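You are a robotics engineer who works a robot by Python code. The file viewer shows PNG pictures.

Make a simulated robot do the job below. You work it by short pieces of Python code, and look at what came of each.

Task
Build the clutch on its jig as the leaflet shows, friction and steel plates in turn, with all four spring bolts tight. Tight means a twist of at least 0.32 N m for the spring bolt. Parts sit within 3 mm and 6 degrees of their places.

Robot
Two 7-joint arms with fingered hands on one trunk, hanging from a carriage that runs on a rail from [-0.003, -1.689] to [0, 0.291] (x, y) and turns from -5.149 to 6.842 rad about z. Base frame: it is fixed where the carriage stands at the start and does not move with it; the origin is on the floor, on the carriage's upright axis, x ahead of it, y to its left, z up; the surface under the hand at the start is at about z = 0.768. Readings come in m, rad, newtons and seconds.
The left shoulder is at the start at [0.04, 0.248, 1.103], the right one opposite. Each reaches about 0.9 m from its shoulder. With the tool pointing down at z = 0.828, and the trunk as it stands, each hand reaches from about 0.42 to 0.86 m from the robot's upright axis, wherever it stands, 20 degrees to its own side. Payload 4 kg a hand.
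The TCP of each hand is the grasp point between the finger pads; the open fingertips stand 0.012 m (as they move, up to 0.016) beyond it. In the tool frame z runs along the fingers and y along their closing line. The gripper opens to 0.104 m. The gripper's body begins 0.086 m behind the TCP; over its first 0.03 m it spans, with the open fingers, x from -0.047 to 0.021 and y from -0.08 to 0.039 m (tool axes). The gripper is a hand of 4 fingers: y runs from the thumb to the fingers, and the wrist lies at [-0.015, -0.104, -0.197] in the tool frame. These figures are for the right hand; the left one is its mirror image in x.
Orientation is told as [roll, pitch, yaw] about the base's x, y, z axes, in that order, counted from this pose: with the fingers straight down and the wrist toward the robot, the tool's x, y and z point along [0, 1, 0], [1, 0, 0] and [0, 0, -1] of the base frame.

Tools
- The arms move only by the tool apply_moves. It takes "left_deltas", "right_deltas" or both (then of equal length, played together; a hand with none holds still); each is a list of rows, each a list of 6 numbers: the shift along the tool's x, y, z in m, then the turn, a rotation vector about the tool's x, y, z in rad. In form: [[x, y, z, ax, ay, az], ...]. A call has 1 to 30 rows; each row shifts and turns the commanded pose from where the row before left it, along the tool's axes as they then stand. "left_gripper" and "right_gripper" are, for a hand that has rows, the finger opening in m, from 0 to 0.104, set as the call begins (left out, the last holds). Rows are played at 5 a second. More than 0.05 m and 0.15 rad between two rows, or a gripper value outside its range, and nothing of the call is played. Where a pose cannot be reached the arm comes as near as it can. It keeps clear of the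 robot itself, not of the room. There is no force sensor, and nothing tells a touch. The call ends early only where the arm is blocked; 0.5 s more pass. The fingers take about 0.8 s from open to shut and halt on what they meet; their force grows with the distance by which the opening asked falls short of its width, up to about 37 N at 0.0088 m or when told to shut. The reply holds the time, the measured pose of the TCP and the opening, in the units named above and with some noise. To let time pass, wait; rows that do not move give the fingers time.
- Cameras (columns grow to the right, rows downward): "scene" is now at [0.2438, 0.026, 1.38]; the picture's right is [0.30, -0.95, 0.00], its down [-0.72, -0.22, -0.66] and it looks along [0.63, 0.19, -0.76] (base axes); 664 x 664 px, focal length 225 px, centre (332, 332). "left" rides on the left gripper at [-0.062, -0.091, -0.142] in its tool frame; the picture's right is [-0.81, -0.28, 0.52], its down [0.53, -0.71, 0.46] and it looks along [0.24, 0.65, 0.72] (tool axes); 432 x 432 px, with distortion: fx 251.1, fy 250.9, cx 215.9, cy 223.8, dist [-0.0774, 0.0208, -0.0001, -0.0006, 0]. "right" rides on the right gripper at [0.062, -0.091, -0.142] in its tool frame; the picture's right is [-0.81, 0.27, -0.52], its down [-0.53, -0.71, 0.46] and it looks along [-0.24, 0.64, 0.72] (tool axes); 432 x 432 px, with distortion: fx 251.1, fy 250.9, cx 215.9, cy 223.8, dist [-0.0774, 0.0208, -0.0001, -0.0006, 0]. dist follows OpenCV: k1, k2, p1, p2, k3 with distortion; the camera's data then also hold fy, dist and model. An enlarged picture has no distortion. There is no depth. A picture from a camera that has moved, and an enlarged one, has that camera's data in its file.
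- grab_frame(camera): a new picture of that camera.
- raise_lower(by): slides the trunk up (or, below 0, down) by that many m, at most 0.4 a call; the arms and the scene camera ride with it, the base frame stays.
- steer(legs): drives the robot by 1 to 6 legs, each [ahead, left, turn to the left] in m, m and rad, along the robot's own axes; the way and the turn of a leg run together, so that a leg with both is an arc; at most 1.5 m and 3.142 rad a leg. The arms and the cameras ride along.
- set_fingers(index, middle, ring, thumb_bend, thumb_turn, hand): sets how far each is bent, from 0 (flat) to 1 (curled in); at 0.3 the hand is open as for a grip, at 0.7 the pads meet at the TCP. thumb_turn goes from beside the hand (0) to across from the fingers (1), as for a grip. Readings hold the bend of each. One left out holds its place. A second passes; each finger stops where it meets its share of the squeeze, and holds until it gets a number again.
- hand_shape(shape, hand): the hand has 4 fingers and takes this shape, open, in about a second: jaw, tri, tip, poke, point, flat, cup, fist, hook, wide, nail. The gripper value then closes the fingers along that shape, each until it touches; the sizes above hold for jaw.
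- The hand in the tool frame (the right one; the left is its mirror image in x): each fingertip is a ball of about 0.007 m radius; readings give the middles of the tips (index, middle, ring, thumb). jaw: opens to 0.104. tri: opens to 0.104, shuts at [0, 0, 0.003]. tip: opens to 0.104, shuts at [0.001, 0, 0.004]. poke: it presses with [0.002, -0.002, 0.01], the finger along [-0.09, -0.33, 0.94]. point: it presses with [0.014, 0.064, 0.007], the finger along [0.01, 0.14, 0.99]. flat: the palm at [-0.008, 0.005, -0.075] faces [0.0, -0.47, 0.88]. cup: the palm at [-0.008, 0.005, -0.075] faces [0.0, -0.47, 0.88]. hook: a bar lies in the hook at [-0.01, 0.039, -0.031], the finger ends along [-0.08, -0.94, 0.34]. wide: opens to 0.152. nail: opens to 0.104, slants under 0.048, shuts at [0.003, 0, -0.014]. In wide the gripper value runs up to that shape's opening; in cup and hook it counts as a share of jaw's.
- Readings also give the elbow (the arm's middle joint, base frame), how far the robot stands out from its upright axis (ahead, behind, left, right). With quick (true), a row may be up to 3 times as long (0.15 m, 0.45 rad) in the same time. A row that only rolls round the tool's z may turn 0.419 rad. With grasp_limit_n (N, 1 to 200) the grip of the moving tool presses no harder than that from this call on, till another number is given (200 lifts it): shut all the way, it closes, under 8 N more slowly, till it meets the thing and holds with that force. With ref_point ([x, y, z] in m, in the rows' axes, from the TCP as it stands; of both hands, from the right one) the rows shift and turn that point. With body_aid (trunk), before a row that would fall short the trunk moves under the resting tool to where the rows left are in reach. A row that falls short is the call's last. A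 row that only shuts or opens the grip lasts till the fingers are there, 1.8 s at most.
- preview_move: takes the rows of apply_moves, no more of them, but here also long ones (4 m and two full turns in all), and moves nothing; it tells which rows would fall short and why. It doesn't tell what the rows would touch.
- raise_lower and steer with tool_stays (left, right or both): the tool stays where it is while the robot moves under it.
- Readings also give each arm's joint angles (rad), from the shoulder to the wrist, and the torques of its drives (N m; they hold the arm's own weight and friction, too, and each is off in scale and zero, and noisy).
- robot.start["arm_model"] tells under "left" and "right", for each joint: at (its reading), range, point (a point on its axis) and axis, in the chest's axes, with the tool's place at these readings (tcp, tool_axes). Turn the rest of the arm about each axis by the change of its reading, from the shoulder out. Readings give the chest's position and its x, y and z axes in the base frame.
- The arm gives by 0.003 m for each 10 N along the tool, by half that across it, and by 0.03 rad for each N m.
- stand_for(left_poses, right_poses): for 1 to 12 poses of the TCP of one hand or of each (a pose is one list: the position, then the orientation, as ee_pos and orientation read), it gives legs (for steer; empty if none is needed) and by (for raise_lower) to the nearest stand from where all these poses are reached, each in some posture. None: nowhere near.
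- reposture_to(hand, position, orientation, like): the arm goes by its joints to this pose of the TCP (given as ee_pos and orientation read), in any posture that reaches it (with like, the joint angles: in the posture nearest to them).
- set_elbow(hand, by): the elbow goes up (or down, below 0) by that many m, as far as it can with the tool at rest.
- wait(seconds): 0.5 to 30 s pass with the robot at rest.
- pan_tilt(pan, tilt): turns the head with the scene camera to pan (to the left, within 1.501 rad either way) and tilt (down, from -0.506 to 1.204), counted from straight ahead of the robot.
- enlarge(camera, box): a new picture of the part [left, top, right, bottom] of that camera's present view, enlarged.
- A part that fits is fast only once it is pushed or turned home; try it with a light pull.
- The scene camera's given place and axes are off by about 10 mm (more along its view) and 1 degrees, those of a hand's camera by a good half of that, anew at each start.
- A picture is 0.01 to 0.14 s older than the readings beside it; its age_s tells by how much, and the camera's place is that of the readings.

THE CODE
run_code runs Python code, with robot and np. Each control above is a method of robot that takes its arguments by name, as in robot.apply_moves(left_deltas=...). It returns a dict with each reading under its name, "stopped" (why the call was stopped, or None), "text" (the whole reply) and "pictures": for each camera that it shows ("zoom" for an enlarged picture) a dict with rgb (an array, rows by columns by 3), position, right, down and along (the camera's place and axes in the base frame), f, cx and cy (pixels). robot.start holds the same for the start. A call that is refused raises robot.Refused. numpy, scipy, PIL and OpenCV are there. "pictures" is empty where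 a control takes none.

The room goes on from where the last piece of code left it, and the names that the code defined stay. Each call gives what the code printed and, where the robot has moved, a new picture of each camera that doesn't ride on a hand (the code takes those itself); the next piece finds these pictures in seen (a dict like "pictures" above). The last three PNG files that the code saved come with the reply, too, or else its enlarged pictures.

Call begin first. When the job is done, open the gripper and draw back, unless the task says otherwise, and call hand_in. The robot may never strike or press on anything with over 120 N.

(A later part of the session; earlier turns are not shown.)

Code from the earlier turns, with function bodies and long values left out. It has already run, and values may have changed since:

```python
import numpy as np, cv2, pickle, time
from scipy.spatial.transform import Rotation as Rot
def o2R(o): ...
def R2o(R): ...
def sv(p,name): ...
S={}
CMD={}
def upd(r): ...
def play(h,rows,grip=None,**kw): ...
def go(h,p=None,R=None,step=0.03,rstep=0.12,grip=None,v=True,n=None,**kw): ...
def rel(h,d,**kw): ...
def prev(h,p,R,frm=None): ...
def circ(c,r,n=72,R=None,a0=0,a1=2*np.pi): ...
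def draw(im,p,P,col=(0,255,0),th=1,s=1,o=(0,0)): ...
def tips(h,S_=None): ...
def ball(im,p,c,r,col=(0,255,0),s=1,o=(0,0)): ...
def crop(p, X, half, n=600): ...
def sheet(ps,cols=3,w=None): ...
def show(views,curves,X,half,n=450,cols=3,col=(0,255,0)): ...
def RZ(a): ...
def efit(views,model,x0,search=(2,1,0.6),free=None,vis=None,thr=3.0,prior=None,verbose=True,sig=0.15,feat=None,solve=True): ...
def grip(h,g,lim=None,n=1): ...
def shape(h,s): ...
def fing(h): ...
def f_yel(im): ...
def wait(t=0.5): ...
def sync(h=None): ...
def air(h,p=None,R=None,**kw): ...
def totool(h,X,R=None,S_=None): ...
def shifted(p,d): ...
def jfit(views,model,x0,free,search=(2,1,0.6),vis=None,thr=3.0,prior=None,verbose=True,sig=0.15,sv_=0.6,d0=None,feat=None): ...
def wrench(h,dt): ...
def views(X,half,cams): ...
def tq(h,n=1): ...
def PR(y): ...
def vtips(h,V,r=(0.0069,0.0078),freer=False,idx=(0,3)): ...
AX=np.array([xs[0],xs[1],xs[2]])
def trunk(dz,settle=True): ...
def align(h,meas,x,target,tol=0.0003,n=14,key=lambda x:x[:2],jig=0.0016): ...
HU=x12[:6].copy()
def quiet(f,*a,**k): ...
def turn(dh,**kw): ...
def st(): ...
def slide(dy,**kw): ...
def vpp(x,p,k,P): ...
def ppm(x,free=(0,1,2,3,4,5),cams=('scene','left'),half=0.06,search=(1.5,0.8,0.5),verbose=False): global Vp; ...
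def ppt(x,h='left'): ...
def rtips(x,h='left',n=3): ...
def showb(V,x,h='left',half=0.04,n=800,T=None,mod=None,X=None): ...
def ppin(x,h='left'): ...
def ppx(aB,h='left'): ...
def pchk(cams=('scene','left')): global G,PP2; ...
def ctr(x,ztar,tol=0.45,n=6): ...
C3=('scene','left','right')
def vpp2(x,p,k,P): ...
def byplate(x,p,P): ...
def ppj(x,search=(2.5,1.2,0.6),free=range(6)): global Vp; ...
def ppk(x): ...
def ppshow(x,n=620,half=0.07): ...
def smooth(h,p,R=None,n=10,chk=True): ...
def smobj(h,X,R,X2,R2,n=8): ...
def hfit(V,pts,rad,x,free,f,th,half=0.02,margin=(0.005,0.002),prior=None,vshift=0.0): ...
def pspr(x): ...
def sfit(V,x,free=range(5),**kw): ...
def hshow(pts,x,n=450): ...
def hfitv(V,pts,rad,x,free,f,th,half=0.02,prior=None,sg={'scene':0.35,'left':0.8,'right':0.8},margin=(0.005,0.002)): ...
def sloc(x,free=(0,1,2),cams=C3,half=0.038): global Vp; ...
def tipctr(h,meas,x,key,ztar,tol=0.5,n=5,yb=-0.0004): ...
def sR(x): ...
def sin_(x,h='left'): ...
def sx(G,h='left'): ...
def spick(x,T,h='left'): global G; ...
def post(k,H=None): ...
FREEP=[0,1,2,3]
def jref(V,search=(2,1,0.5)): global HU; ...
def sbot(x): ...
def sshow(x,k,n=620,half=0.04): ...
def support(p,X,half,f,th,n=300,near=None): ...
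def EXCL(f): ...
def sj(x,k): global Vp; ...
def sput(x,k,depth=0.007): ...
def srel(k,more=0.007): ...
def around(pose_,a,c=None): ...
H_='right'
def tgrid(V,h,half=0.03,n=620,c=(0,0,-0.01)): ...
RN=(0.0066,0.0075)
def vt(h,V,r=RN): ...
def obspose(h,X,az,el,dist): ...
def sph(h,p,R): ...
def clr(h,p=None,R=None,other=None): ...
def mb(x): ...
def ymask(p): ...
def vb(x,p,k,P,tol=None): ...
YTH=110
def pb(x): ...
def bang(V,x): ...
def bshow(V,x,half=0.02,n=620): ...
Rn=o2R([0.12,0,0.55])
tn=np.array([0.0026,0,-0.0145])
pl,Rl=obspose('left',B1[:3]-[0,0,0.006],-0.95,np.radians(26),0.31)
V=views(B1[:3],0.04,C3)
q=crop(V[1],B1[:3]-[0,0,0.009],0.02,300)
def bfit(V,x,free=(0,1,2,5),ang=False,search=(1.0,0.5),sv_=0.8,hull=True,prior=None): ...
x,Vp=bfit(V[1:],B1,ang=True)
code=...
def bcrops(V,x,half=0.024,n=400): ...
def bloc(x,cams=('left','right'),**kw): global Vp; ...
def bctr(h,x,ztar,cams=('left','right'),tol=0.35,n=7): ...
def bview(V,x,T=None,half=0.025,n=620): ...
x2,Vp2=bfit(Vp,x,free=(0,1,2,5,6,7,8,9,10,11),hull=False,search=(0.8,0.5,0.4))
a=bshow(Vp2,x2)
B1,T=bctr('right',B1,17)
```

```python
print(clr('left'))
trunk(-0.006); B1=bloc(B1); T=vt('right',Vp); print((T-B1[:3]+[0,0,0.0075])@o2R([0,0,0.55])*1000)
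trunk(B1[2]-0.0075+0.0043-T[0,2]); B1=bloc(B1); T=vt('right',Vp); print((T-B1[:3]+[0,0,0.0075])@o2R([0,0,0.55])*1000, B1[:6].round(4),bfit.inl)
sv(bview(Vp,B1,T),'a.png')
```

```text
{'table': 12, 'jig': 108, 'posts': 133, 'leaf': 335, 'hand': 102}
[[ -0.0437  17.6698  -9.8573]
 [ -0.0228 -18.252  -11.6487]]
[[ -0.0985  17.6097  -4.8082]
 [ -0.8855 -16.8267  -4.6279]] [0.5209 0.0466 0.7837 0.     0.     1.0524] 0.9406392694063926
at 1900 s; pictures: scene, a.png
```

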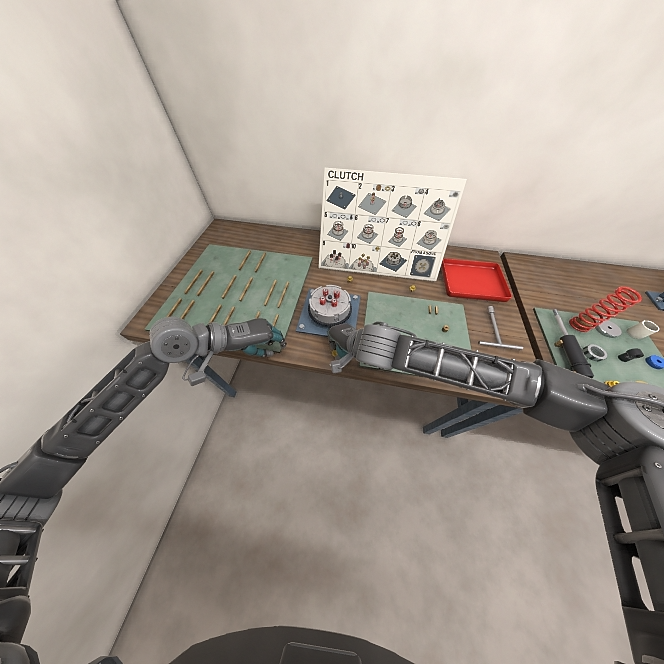

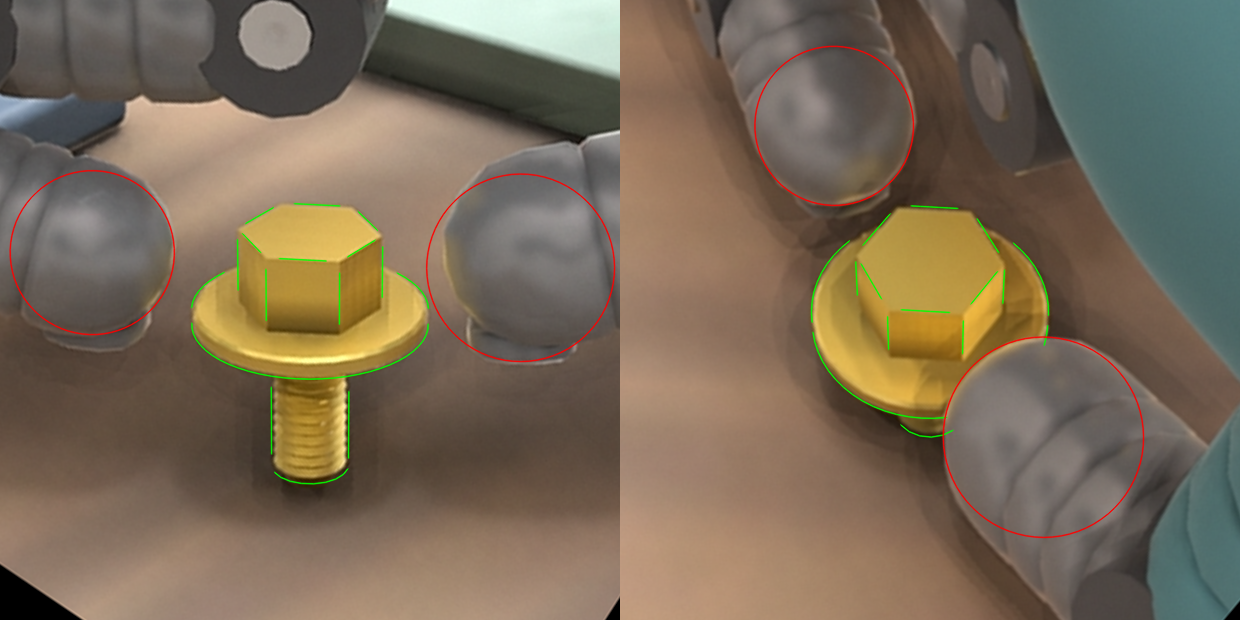

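```python
trunk(-0.0009); grip('right',0.009,4); wait(); fing('right')
x=bloc(B1,free=range(6)); T=vt('right',Vp); print(x[:6].round(4),bfit.inl,((T-x[:3]+[0,0,0.0075])@o2R([0,0,0.55])*1000).round(1).tolist()); a=bview(Vp,x,None)
trunk(0.002); x[2]+=0.002; x=bloc(x,free=range(6)); print(x[:6].round(4),bfit.inl); fing('right')
sv(np.vstack([a,bview(Vp,x,None)]),'a.png')
```

```text
right nail gap 0.013 bend [0.73, 0.98, 1.0, 0.5, 1.0] tips mm [[2.8, 12.9, -13.6], [-9.3, -3.0, -55.5], [-24.8, -5.4, -62.5], [2.4, -14.8, -14.8]]
[ 0.5206  0.0463  0.783  -0.02    0.016   1.0804] 0.9019607843137255 [[0.4, 13.2, -4.5], [-0.4, -14.0, -6.2]]
[ 0.5191  0.046   0.7846 -0.0025 -0.0097  1.1258] 0.9313725490196079
right nail gap 0.0131 bend [0.73, 0.98, 1.0, 0.5, 1.0] tips mm [[2.8, 12.9, -13.6], [-9.3, -3.0, -55.5], [-24.8, -5.4, -62.5], [2.4, -14.8, -14.8]]
at 1904 s; pictures: scene, a.png
```

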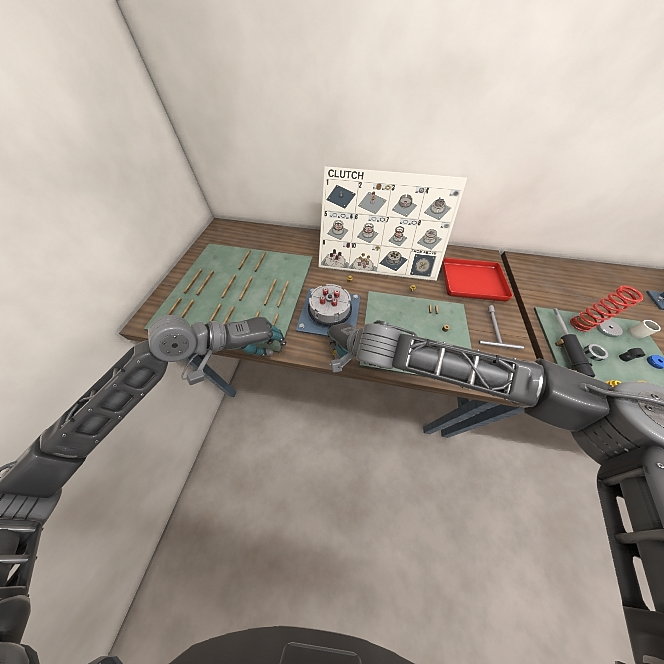

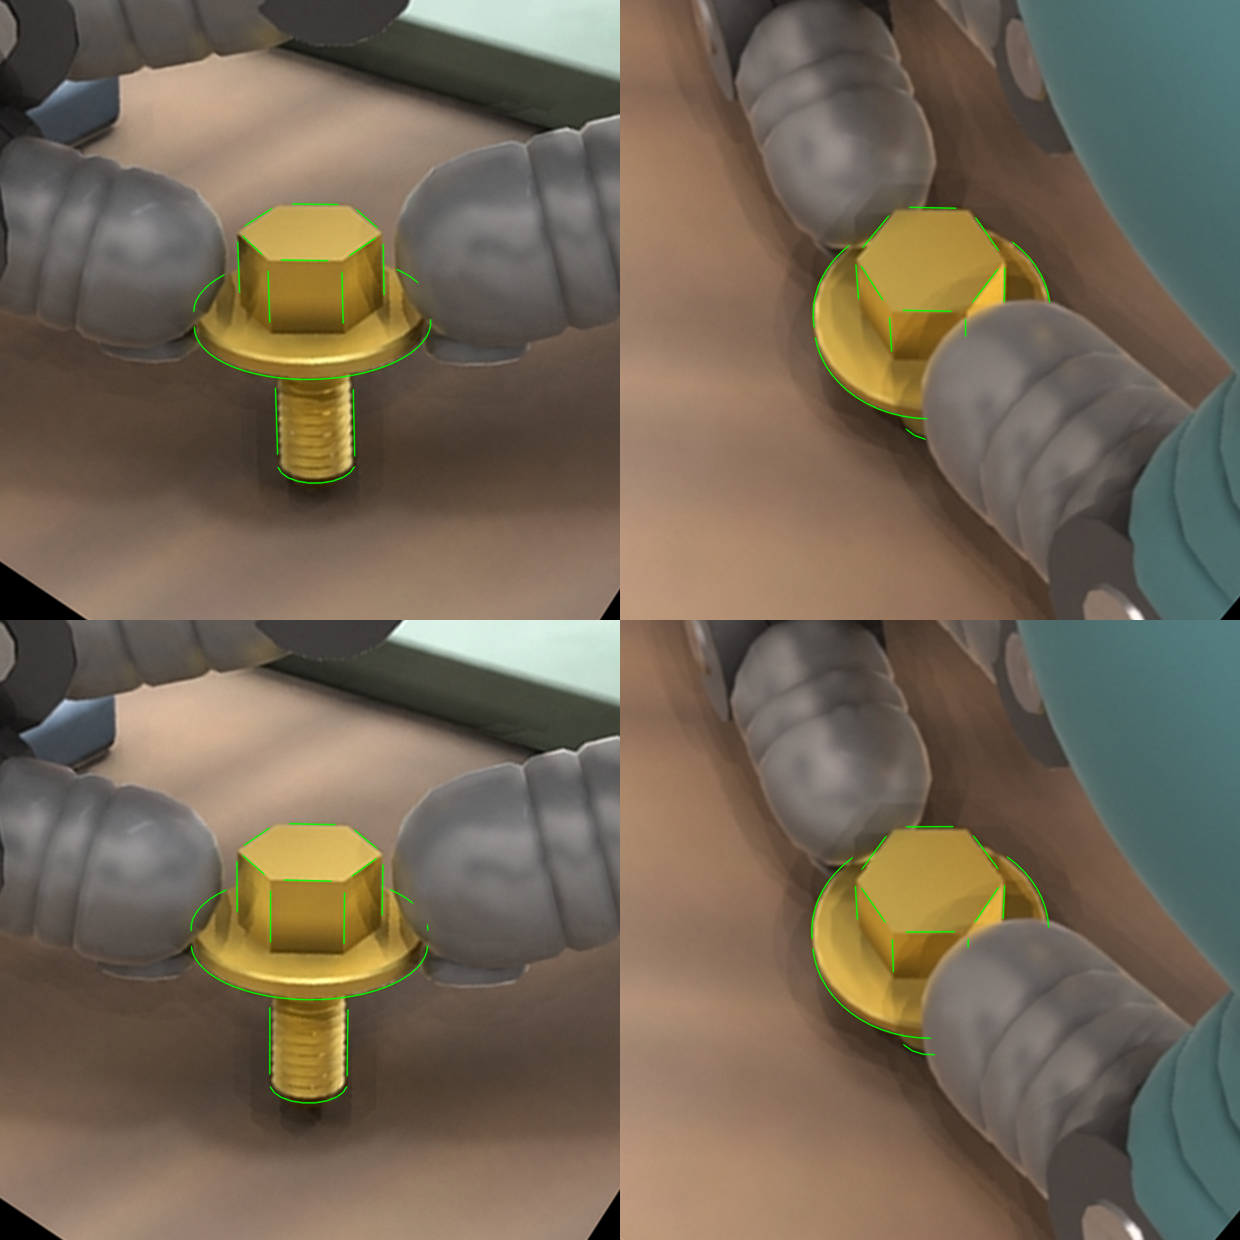

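```python
code='''
def bin_(x,h='right'): return totool(h,x[:3],PR(x))
def bx(G,h='right'):
    x=ppx(G,h); return np.r_[x[:6],B1[6:]]
def btip(x): return x[:3]-PR(x)[:,2]*0.022
def bj(x,k,free=range(6),hull=True,ang=False,v=True,cams=C3):
    global Vp
    V=views([AX[0],AX[1],0.842],0.066,cams); Vp=jref(V); inl=jfit.inl
    x,_=bfit(Vp,x,free=free,sv_=0.1,hull=hull,ang=ang)
    if v: print('tip-post mm',((btip(x)-post(k))*1000).round(2),'tilt',x[3:5].round(3),'ang %.3f'%x[5],'inl %.2f n %d'%(bfit.inl,bfit.n),'ref %.2f'%inl,'hub %.3f'%HU[5],'gap',S[H_+'_finger_gap'])
    return x
def bjshow(x,k,half=0.028,n=620):
    out=[]
    for p in Vp:
        q=crop(p,post(k)+[0,0,0.008],half,n)
        for i,P in enumerate(mb(x)):
            m=vb(x,q,i,P)
            for j in range(len(P)-1):
                if m[j] and m[j+1]: draw(q['rgb'],q,P[j:j+2])
        for j in FREEP: draw(q['rgb'],q,circ(post(j),0.0029,24))
        out.append(q)
    return sheet(out,3)
'''
open('lib43.py','w').write(code); exec(code)
G=bin_(x); sync(); smooth('right',[0.52,0.03,0.89],None,n=8); air('left',[0.53,0.23,0.90],Rl,v=False)
slide(0.04); upd(robot.pan_tilt(pan=0.05,tilt=0.9))
k=2; OL=obspose('left',np.r_[AX[:2],0.85],-1.2,np.radians(21),0.30); print(OL[0],clr('left',*OL)); air('left',*OL,v=False)
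x=bx(G); smobj('right',x[:3],PR(x),post(k)+[0,0,0.022+0.009],RZ(x[5]+0.6),n=12); wait(); print(clr('right')); st()
x=bj(bx(G),k); sv(bjshow(x,k),'a.png'); print(S["right joints allow a turn about the tool's z of"],S['right_joint angles'])
```

```text
chest [-0.0011, 0.0253, 1.0633] hd 0.071 elbows [0.1443, 0.533, 0.9028] [0.3554, -0.3553, 1.0714] so [0.589, 0.094, 0.577, 0.47]
[0.674  0.2383 0.8698] {'table': 57, 'jig': 68, 'posts': 87, 'leaf': 200, 'hand': 153}
{'table': 55, 'jig': 15, 'posts': -11, 'leaf': 202, 'hand': 84}
chest [0.0016, 0.0264, 1.0665] hd 0.071 elbows [0.2765, 0.4231, 0.9273] [0.3796, -0.2674, 1.0326] so [0.731, 0.094, 0.45, 0.397]
tip-post mm [1.28 0.61 7.68] tilt [ 0.014 -0.009] ang 1.721 inl 0.83 n 261 ref 0.93 hub -0.053 gap 0.0123
[2.269, -0.524] [1.443, 0.314, -1.377, 1.059, 1.742, -1.086, -0.384]
at 1915 s; pictures: scene, a.png
```

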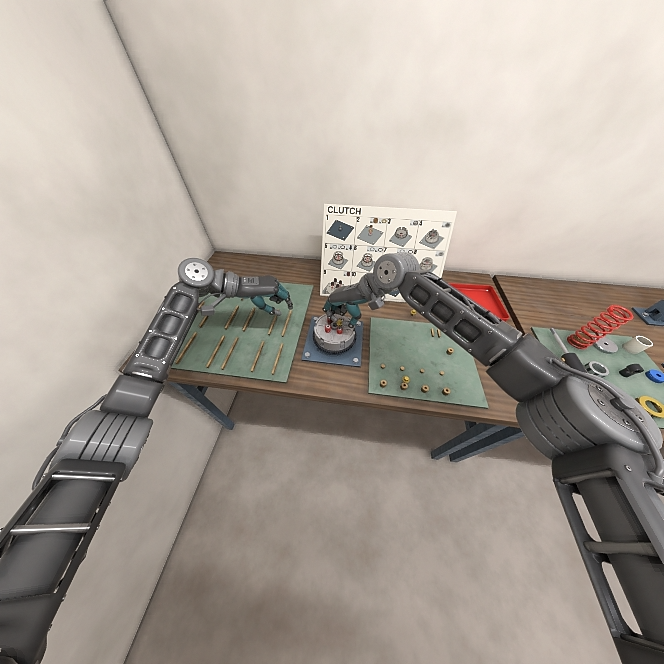

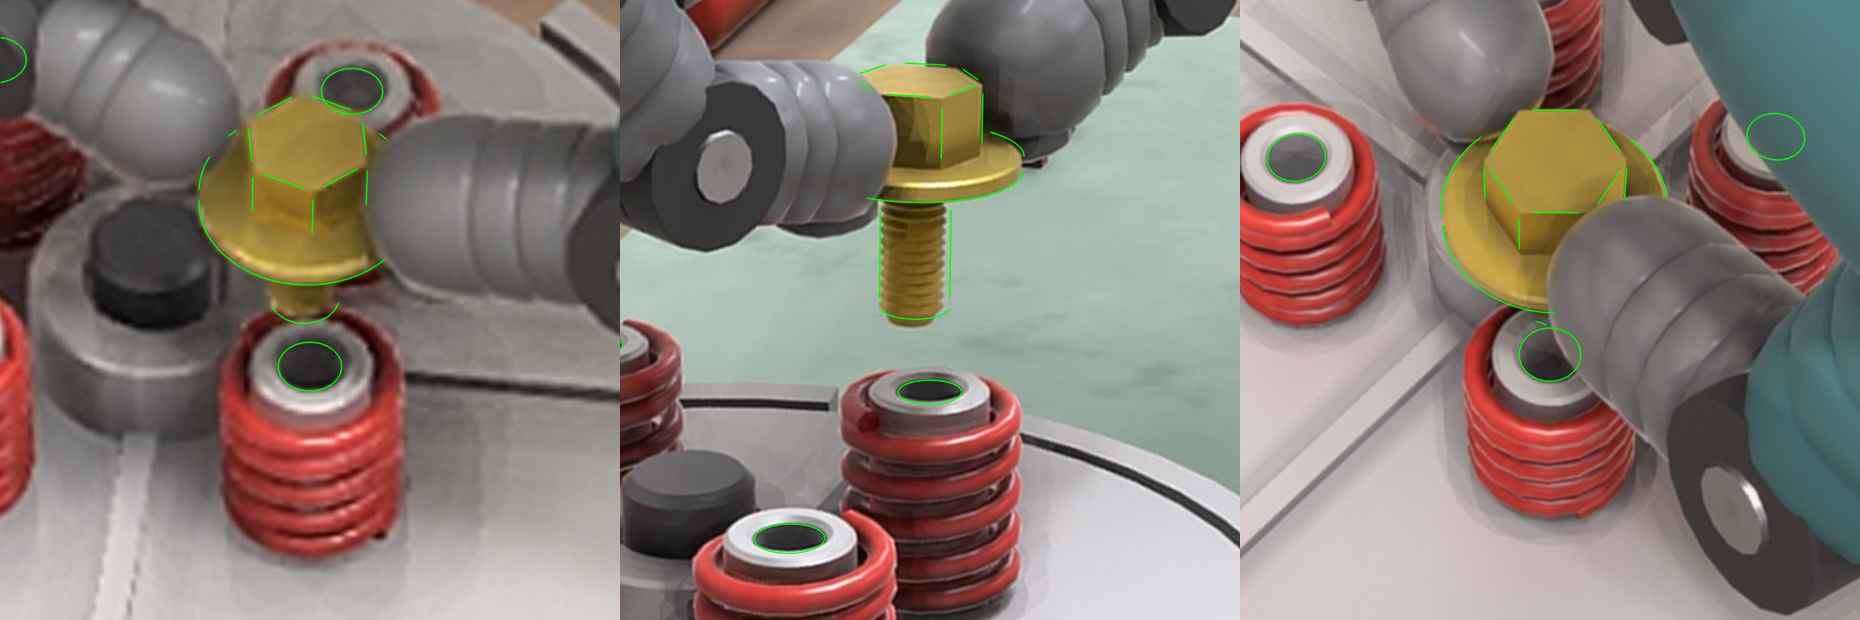

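```python
B1[10]=0.00297; B1[11]=0.0218; x[6:]=B1[6:]
code='''
def btip(x): return x[:3]-PR(x)[:,2]*0.0225
def balign(x,k,tol=0.00028):
    h=H_
    for it in range(2):
        if np.linalg.norm(x[3:5])<0.02 and (btip(x)-post(k))[2]<0.004: break
        smobj(h,x[:3],PR(x),post(k)+[0,0,0.0225+0.003],RZ(x[5]),n=3); wait(); x=x.copy(); x[:3]=post(k)+[0,0,0.0255]; x[3:5]=0; x=bj(x,k)
    return align(h,lambda z:bj(z,k),x,post(k)[:2],tol=tol,key=lambda z:(z[:3]-PR(z)[:,2]*0.0205)[:2],jig=0.0013,n=10)
'''
open('lib44.py','w').write(code); exec(code)
x=bj(x,k); x=balign(x,k); a=bjshow(x,k)
vb.floor=0.8465; t0=tq('right',3)
dz=0.0003-(btip(x)-post(k))[2]
for i in range(7):
    trunk(dz); F=wrench('right',tq('right',2)-t0); x[2]+=dz; x=bj(x,k,hull=False); print('F',F[:3].round(2)); dz=-0.001
    if F[2]>0.9 or np.linalg.norm(x[3:5])>0.06: break
sv(np.vstack([a,bjshow(x,k)]),'a.png')
```

```text
tip-post mm [1.38 0.74 7.18] tilt [ 0.018 -0.014] ang 1.723 inl 0.82 n 266 ref 0.93 hub -0.052 gap 0.0123
tip-post mm [0.07 0.45 3.1 ] tilt [ 0.005 -0.019] ang 1.685 inl 0.86 n 272 ref 0.93 hub -0.051 gap 0.0123
tip-post mm [-0.15  0.46  4.09] tilt [ 0.009 -0.009] ang 1.679 inl 0.83 n 269 ref 0.93 hub -0.052 gap 0.0123
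tip-post mm [0.14 0.51 3.11] tilt [-0.027  0.006] ang 1.676 inl 0.85 n 272 ref 0.92 hub -0.052 gap 0.0125
tip-post mm [0.12 0.38 4.42] tilt [-0.03   0.005] ang 1.670 inl 0.84 n 276 ref 0.92 hub -0.052 gap 0.0125
tip-post mm [ 0.43 -0.88  3.34] tilt [-0.038 -0.002] ang 1.670 inl 0.85 n 275 ref 0.94 hub -0.052 gap 0.0125
tip-post mm [0.24 0.28 4.37] tilt [-0.033 -0.001] ang 1.676 inl 0.88 n 276 ref 0.92 hub -0.052 gap 0.0125
tip-post mm [ 0.31 -0.97  3.19] tilt [-0.04   0.002] ang 1.669 inl 0.82 n 274 ref 0.94 hub -0.052 gap 0.0125
tip-post mm [ 0.12 -0.56  4.23] tilt [-0.027  0.006] ang 1.674 inl 0.86 n 275 ref 0.92 hub -0.050 gap 0.0125
tip-post mm [0.07 0.29 3.09] tilt [-0.035  0.004] ang 1.677 inl 0.85 n 276 ref 0.92 hub -0.051 gap 0.0125
tip-post mm [0.33 0.18 4.48] tilt [-0.033 -0.009] ang 1.676 inl 0.90 n 273 ref 0.92 hub -0.052 gap 0.0125
tip-post mm [0.03 0.21 3.24] tilt [-0.029  0.004] ang 1.669 inl 0.84 n 274 ref 0.93 hub -0.052 gap 0.0125
aligned after 10 e mm [0.03 0.28]
tip-post mm [ 0.   -0.37  0.71] tilt [-0.033  0.009] ang 1.680 inl 0.81 n 270 ref 0.92 hub -0.052 gap 0.0125
F [-0.06  0.17  0.05]
tip-post mm [ 0.11 -0.45 -0.34] tilt [-0.037  0.007] ang 1.691 inl 0.82 n 262 ref 0.93 hub -0.053 gap 0.0125
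F [-0.12  0.02  0.01]
tip-post mm [ 0.06 -0.41 -1.45] tilt [-0.036  0.007] ang 1.685 inl 0.86 n 244 ref 0.89 hub -0.051 gap 0.0125
F [-0.07  0.02 -0.1 ]
tip-post mm [-0.06 -0.41 -2.53] tilt [-0.036  0.015] ang 1.698 inl 0.80 n 245 ref 0.91 hub -0.050 gap 0.0125
F [-0.12  0.16 -0.  ]
tip-post mm [ 0.12 -0.46 -3.45] tilt [-0.035  0.006] ang 1.673 inl 0.84 n 245 ref 0.91 hub -0.054 gap 0.0125
F [-0.1   0.16 -0.11]
tip-post mm [ 0.12 -0.44 -4.51] tilt [-0.033  0.004] ang 1.675 inl 0.81 n 242 ref 0.89 hub -0.053 gap 0.0125
F [-0.24 -0.26  0.27]
tip-post mm [-0.04 -0.31 -5.61] tilt [-0.03  0.01] ang 1.677 inl 0.81 n 237 ref 0.91 hub -0.051 gap 0.0125
F [-0.26  0.14  0.24]
at 1942 s; pictures: scene, a.png
```

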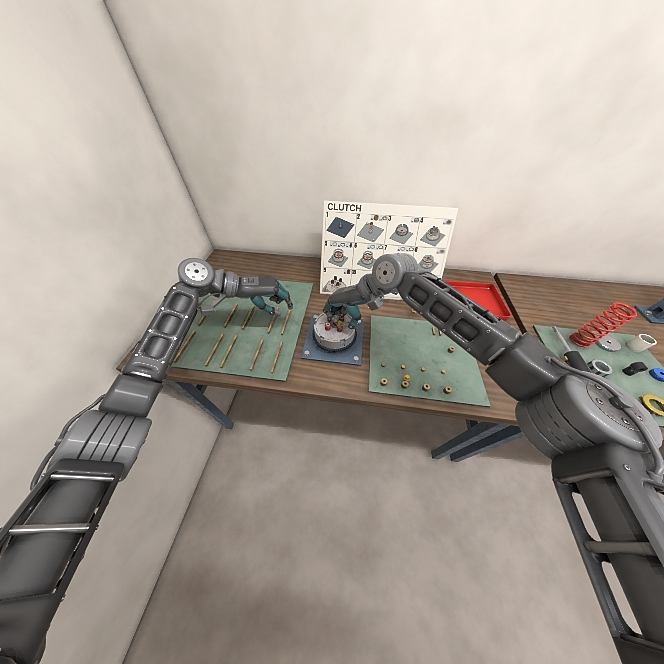

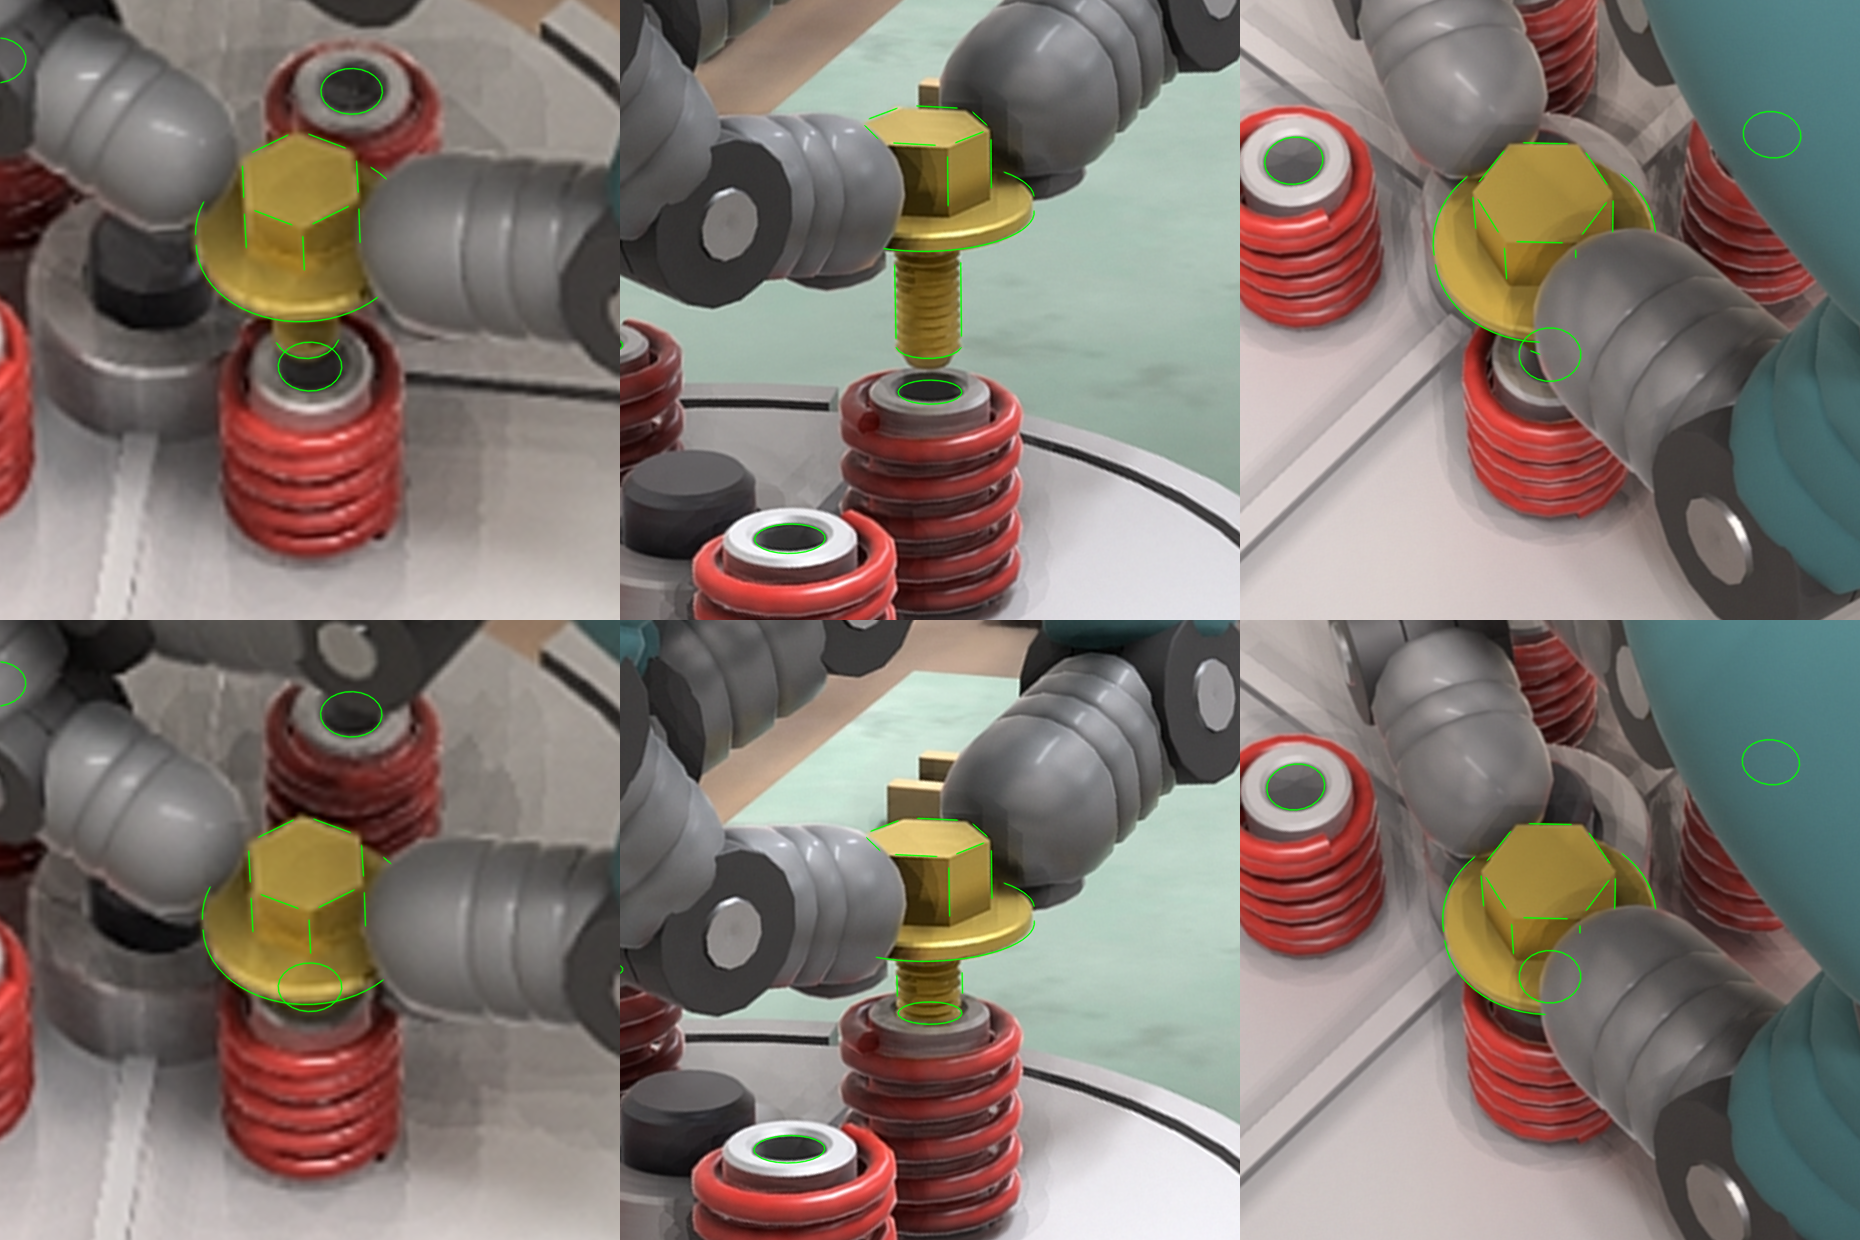

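```python
for i in range(5):
    dz=-0.001; trunk(dz); F=wrench('right',tq('right',2)-t0); x[2]+=dz; x=bj(x,k,hull=False); print('F',F[:3].round(2))
    if F[2]>0.9 or np.linalg.norm(x[3:5])>0.07: break
sv(bjshow(x,k),'a.png')
```

```text
tip-post mm [ 0.22 -0.32 -6.44] tilt [-0.034  0.01 ] ang 1.685 inl 0.83 n 234 ref 0.89 hub -0.056 gap 0.0125
F [-0.09  0.21  0.02]
tip-post mm [-0.03 -0.46 -7.69] tilt [-0.034  0.012] ang 1.685 inl 0.80 n 234 ref 0.90 hub -0.051 gap 0.0125
F [-0.43 -0.7   0.2 ]
tip-post mm [-0.16 -0.1  -8.96] tilt [-0.003  0.009] ang 1.682 inl 0.84 n 236 ref 0.90 hub -0.051 gap 0.0125
F [-0.45 -0.09  0.09]
tip-post mm [ 0.19 -0.19 -8.92] tilt [-0.006  0.001] ang 1.676 inl 0.88 n 234 ref 0.90 hub -0.053 gap 0.0129
F [-2.69 -1.08  2.22]
at 1951 s; pictures: scene, a.png
```

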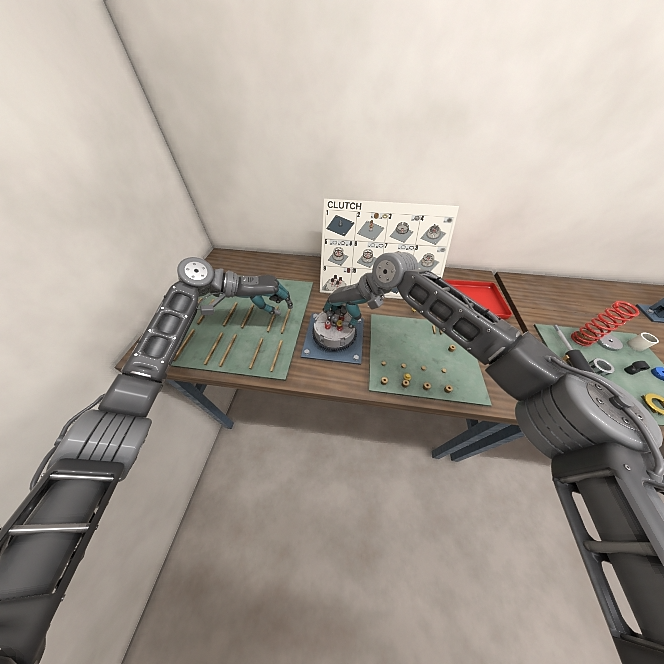

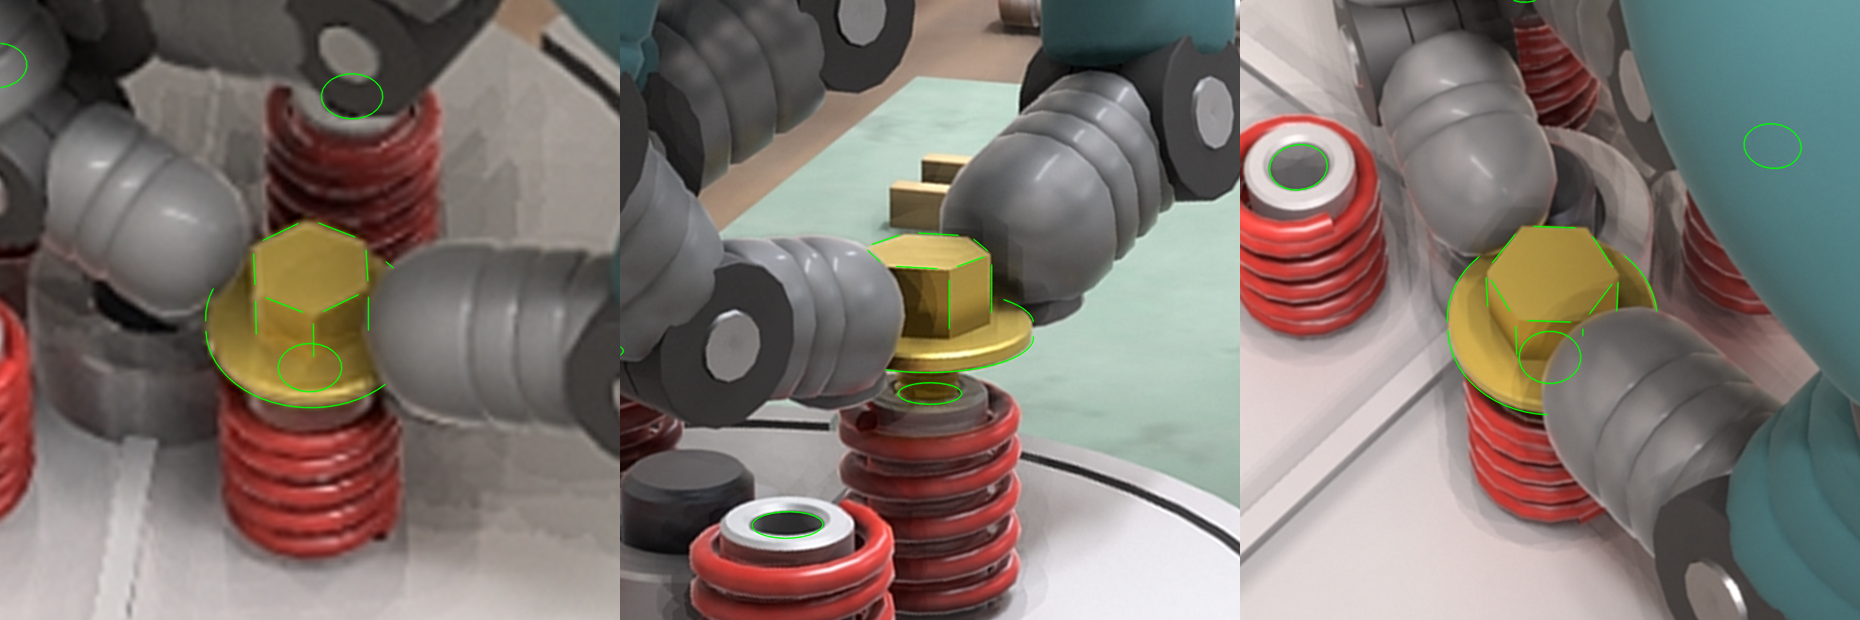

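```python
code='''
def spin(h,a,c,dz=0.0,rstep=0.14,**kw):
    """turn the tool by a (ccw+) about the vertical through c"""
    p0,Ra=CMD[h]; n=max(1,int(np.ceil(abs(a)/rstep))); c=np.array([c[0],c[1],p0[2]]); rows=[]; pp,Rp_=p0,Ra
    for i in range(1,n+1):
        Z=RZ(a*i/n); p=c+Z@(p0-c)+[0,0,dz*i/n]; R=Z@Ra
        rows.append([float(v) for v in np.r_[Rp_.T@(p-pp),Rot.from_matrix(Rp_.T@R).as_rotvec()]]); pp,Rp_=p,R
    t=robot.preview_move(**{h+'_deltas':rows})['text']
    if not t.startswith('every'): raise RuntimeError(t)
    return play(h,rows,**kw)
def spinpose(h,a,c):
    p0,Ra=CMD[h]; c=np.array([c[0],c[1],p0[2]]); return c+RZ(a)@(p0-c),RZ(a)@Ra
'''
open('lib45.py','w').write(code); exec(code)
p,R=CMD['right']; c=p+R@np.array([0.0026,-0.0004,-0.009]); print(c,post(k),R2o(R),(bin_(x)[0]*1000).round(1))
for a in (-0.7,-1.4,-2.0): print(a,clr('right',*spinpose('right',a,c)))
trunk(0.0005)
for a in (-0.7,-0.7):
    spin('right',a,c,rstep=0.1); wait(); x[5]+=a; x=bj(x,k,hull=False,ang=True); fing('right')
sv(bjshow(x,k),'a.png'); print(S["right joints allow a turn about the tool's z of"])
```

```text
[0.646  0.0739 0.8512] [0.6475 0.0729 0.8455] [0.1343 0.0254 1.1521] [  3.2  -2.  -16.1]
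-0.7 {'table': 37, 'jig': -3, 'posts': -11, 'leaf': 189, 'hand': 109}
-1.4 {'table': 37, 'jig': -3, 'posts': -11, 'leaf': 198, 'hand': 112}
-2.0 {'table': 37, 'jig': -3, 'posts': -11, 'leaf': 204, 'hand': 65}
tip-post mm [-0.06  0.18 -9.12] tilt [0.009 0.017] ang 1.028 inl 0.82 n 248 ref 0.92 hub -0.053 gap 0.0128
right nail gap 0.0128 bend [0.73, 0.98, 1.0, 0.5, 1.0] tips mm [[2.8, 13.1, -14.5], [-9.3, -3.0, -55.5], [-24.8, -5.4, -62.5], [1.6, -14.6, -15.5]]
tip-post mm [-0.04  0.05 -9.35] tilt [0.02  0.016] ang 0.324 inl 0.86 n 144 ref 0.83 hub -0.044 gap 0.0126
right nail gap 0.0126 bend [0.73, 0.98, 1.0, 0.5, 1.0] tips mm [[2.8, 13.1, -14.5], [-9.3, -3.0, -55.5], [-24.8, -5.4, -62.5], [1.6, -14.6, -15.5]]
[1.222, -2.269]
at 1957 s; pictures: scene, a.png
```

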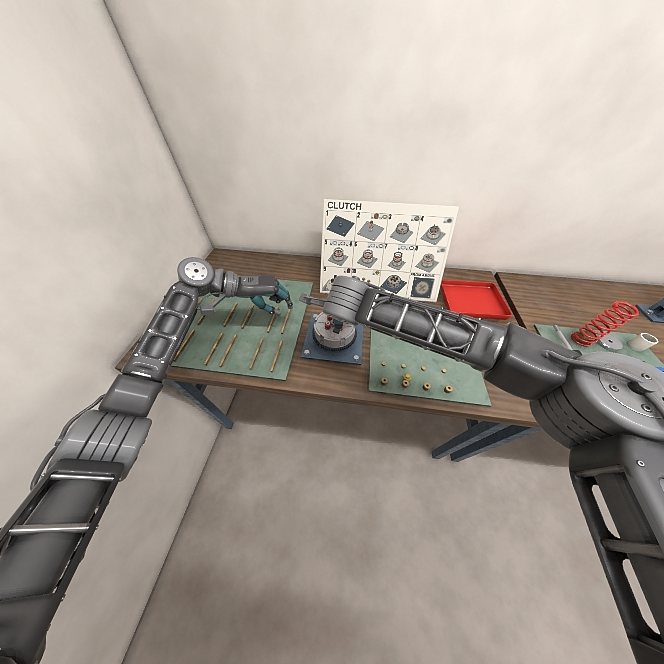

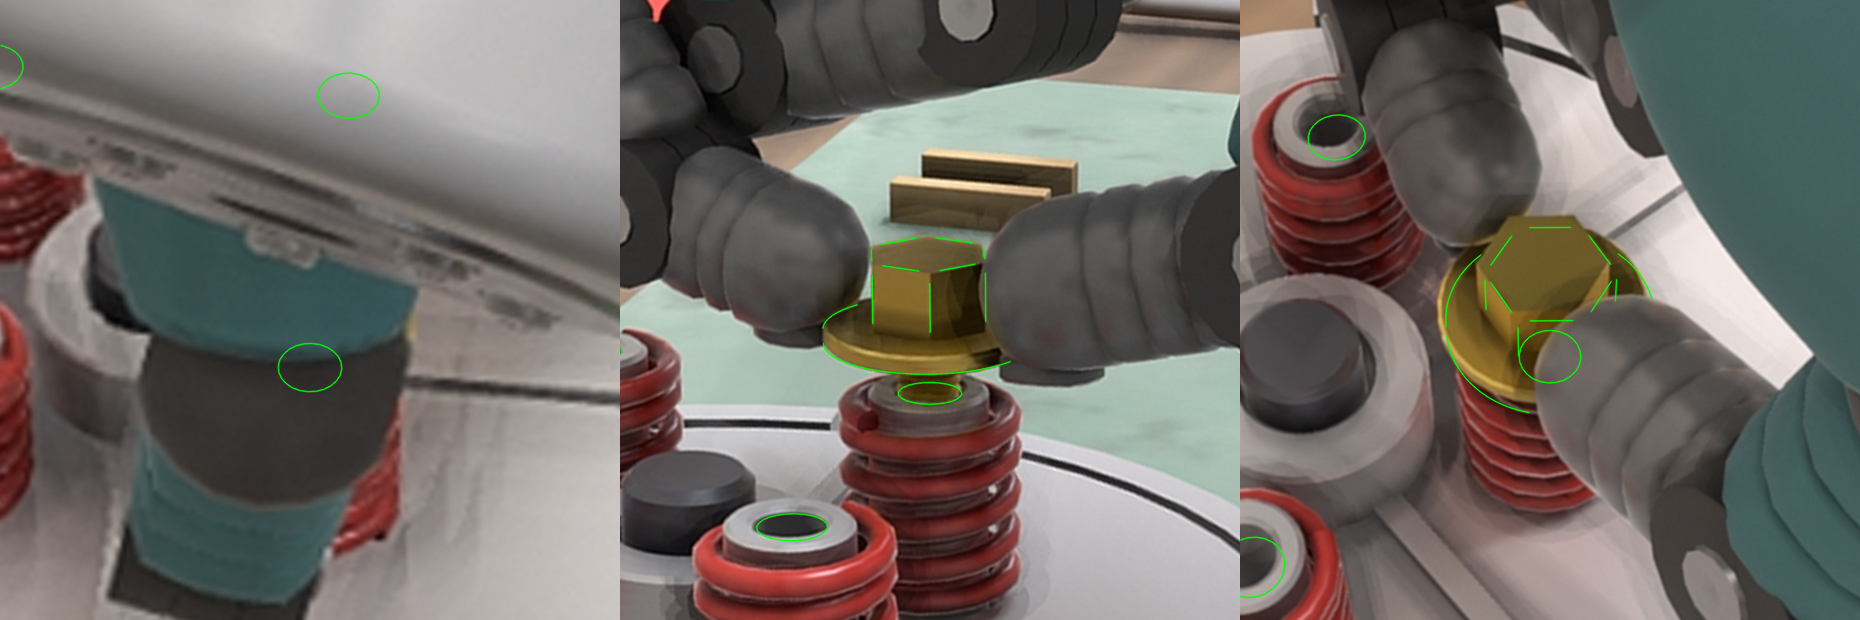

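```python
spin('right',-0.5,c,rstep=0.1); wait(); x[5]-=0.5
grip('right',0.021,200); wait(); trunk(0.015); sync(); rel('right',[0,0,0.03],v=False)
air('right',post(k)+[0,-0.02,0.06],[0,0,1.3],v=False); shape('right','tip'); grip('right',0.018); wait()
vb.floor=0.8465; FREEP=[0,1,3]
def bseat(x,k,ang=True,cams=C3,v=True):
    """bolt standing in its post: fit height and angle only"""
    global Vp
    V=views([AX[0],AX[1],0.842],0.066,cams); Vp=jref(V); x=x.copy(); x[:2]=post(k)[:2]; x[3:5]=0
    x,_=bfit(Vp,x,free=(2,),sv_=0.1,hull=False,search=(1.5,0.8)); x,_=bfit(Vp,x,free=(2,5),sv_=0.1,hull=False,ang=ang)
    if v: print('top %.5f gap to post mm %.2f ang %.3f inl %.2f n %d ref %.2f hub %.3f'%(x[2],(x[2]-0.0085-HU[2])*1000,x[5],bfit.inl,bfit.n,jfit.inl,HU[5]))
    return x
x=bseat(x,k); sv(bjshow(x,k),'a.png'); fing('right')
```

```text
top 0.85862 gap to post mm 4.64 ang -0.079 inl 0.90 n 296 ref 0.95 hub -0.053
right tip gap 0.0177 bend [0.63, 0.93, 0.95, 0.63, 1.0] tips mm [[0.5, 15.6, 3.8], [-9.4, -4.2, -47.3], [-24.6, -6.1, -55.1], [-0.3, -16.9, 3.0]]
at 1970 s; pictures: scene, a.png
```

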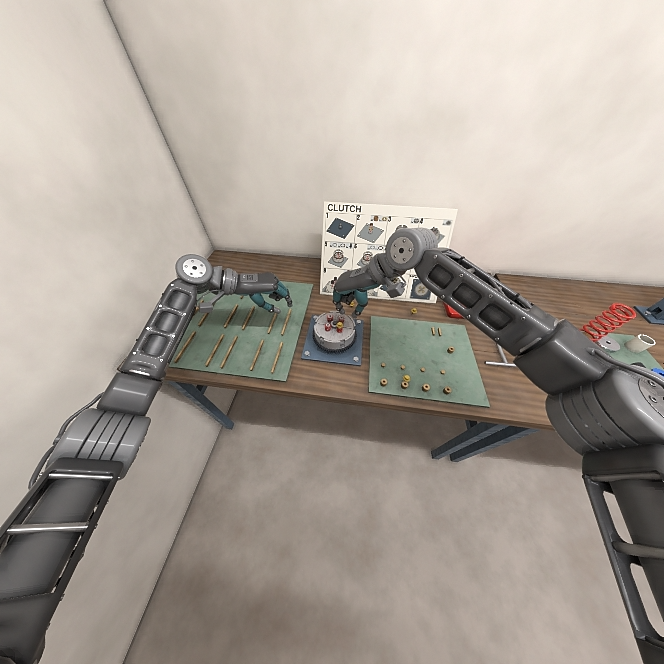

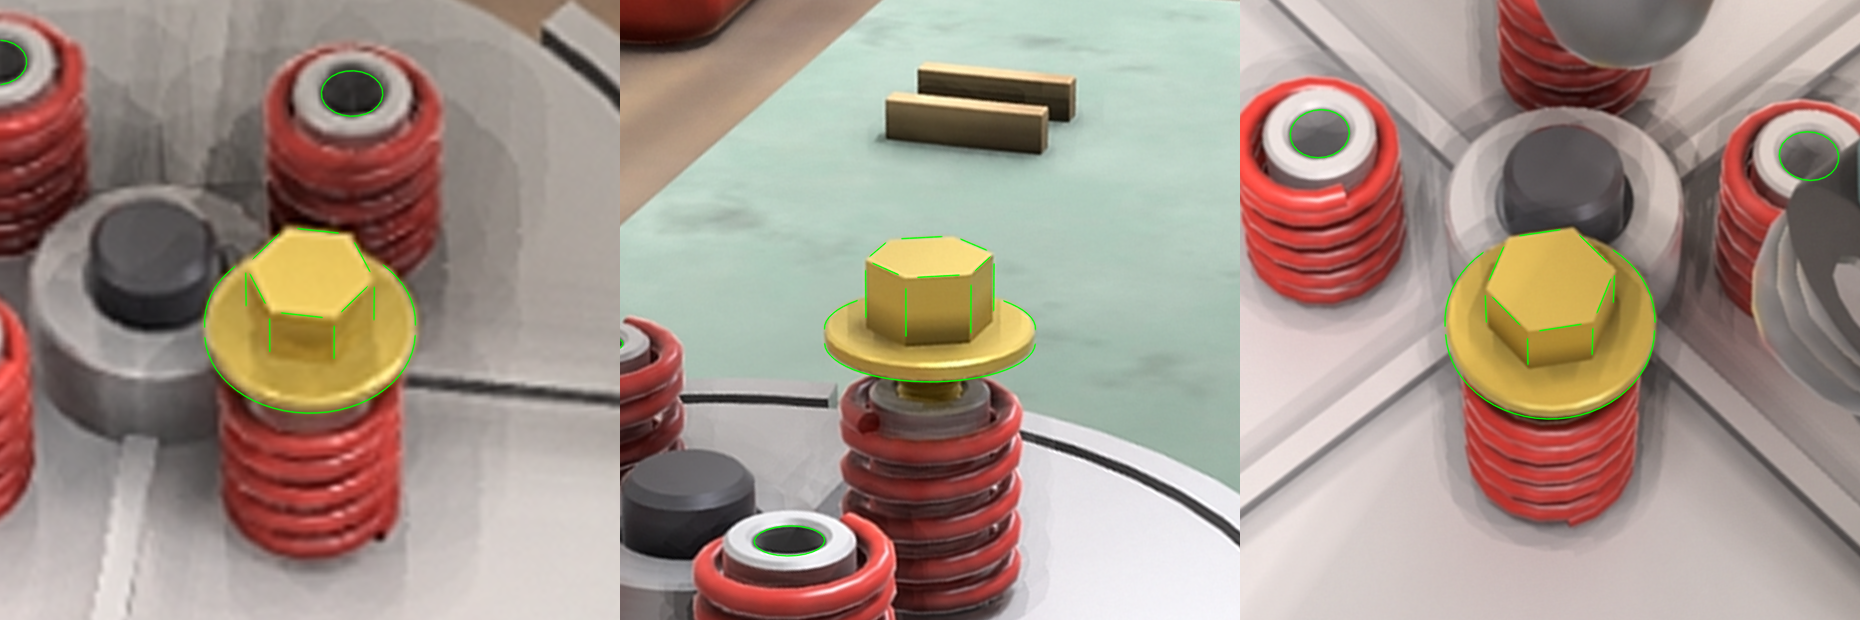

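```python
RT=(0.0068,0.0076)
def tipoff(k,h='right'):
    global Vp
    V=views([AX[0],AX[1],0.845],0.066,C3); Vp=jref(V); T=quiet(vtips,h,Vp,RT); p,R=CMD[h]
    return T,(T.mean(0)-p)
grip('right',0.016); E=[]
for yw in (1.5,0.75,0.0,-0.8):
    if yw==1.5: go('right',post(k)+[0,0,0.031],[0,0,yw],v=False)
    else: spin('right',yw-R2o(CMD['right'][1])[2],CMD['right'][0])
    wait(); T,e=tipoff(k); E.append(e); print(yw,'tips-cmd',(e*1000).round(1),'read',((tips('right')[[0,3]].mean(0)-CMD['right'][0])*1000).round(1),'D',(jfit.D[2]*1000).round(1),'%.2f'%jfit.inl,clr('right')['hand'],S['right_joint angles'])
sv(showb(Vp,x,h='right',T=T,half=0.04,n=620),'a.png')
```

```text
1.5 tips-cmd [ 0.3 -0.7 -3.6] read [-0.2  0.6 -2.8] D [-0.  -0.2 -0.3] 0.94 79 [1.485, 0.265, -1.351, 0.977, 1.836, -1.213, -0.789]
0.75 tips-cmd [-0.3 -0.9 -2.3] read [-1.5 -1.6 -0.6] D [ 0.8  0.4 -0.1] 0.95 94 [1.607, 0.401, -1.587, 1.365, 1.391, -0.962, 0.351]
0.0 tips-cmd [-0.5 -0.3 -2.6] read [-1.5 -0.8 -0.7] D [ 0.6  0.2 -0.1] 0.95 112 [1.696, 0.274, -1.695, 1.389, 1.086, -1.285, 1.292]
-0.8 tips-cmd [ 0.4  0.5 -2.3] read [-0.4  0.6 -1.5] D [ 0.3  0.6 -0.1] 0.94 60 [1.665, -0.017, -1.703, 1.019, 1.103, -1.717, 1.871]
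at 1979 s; pictures: scene, a.png
```

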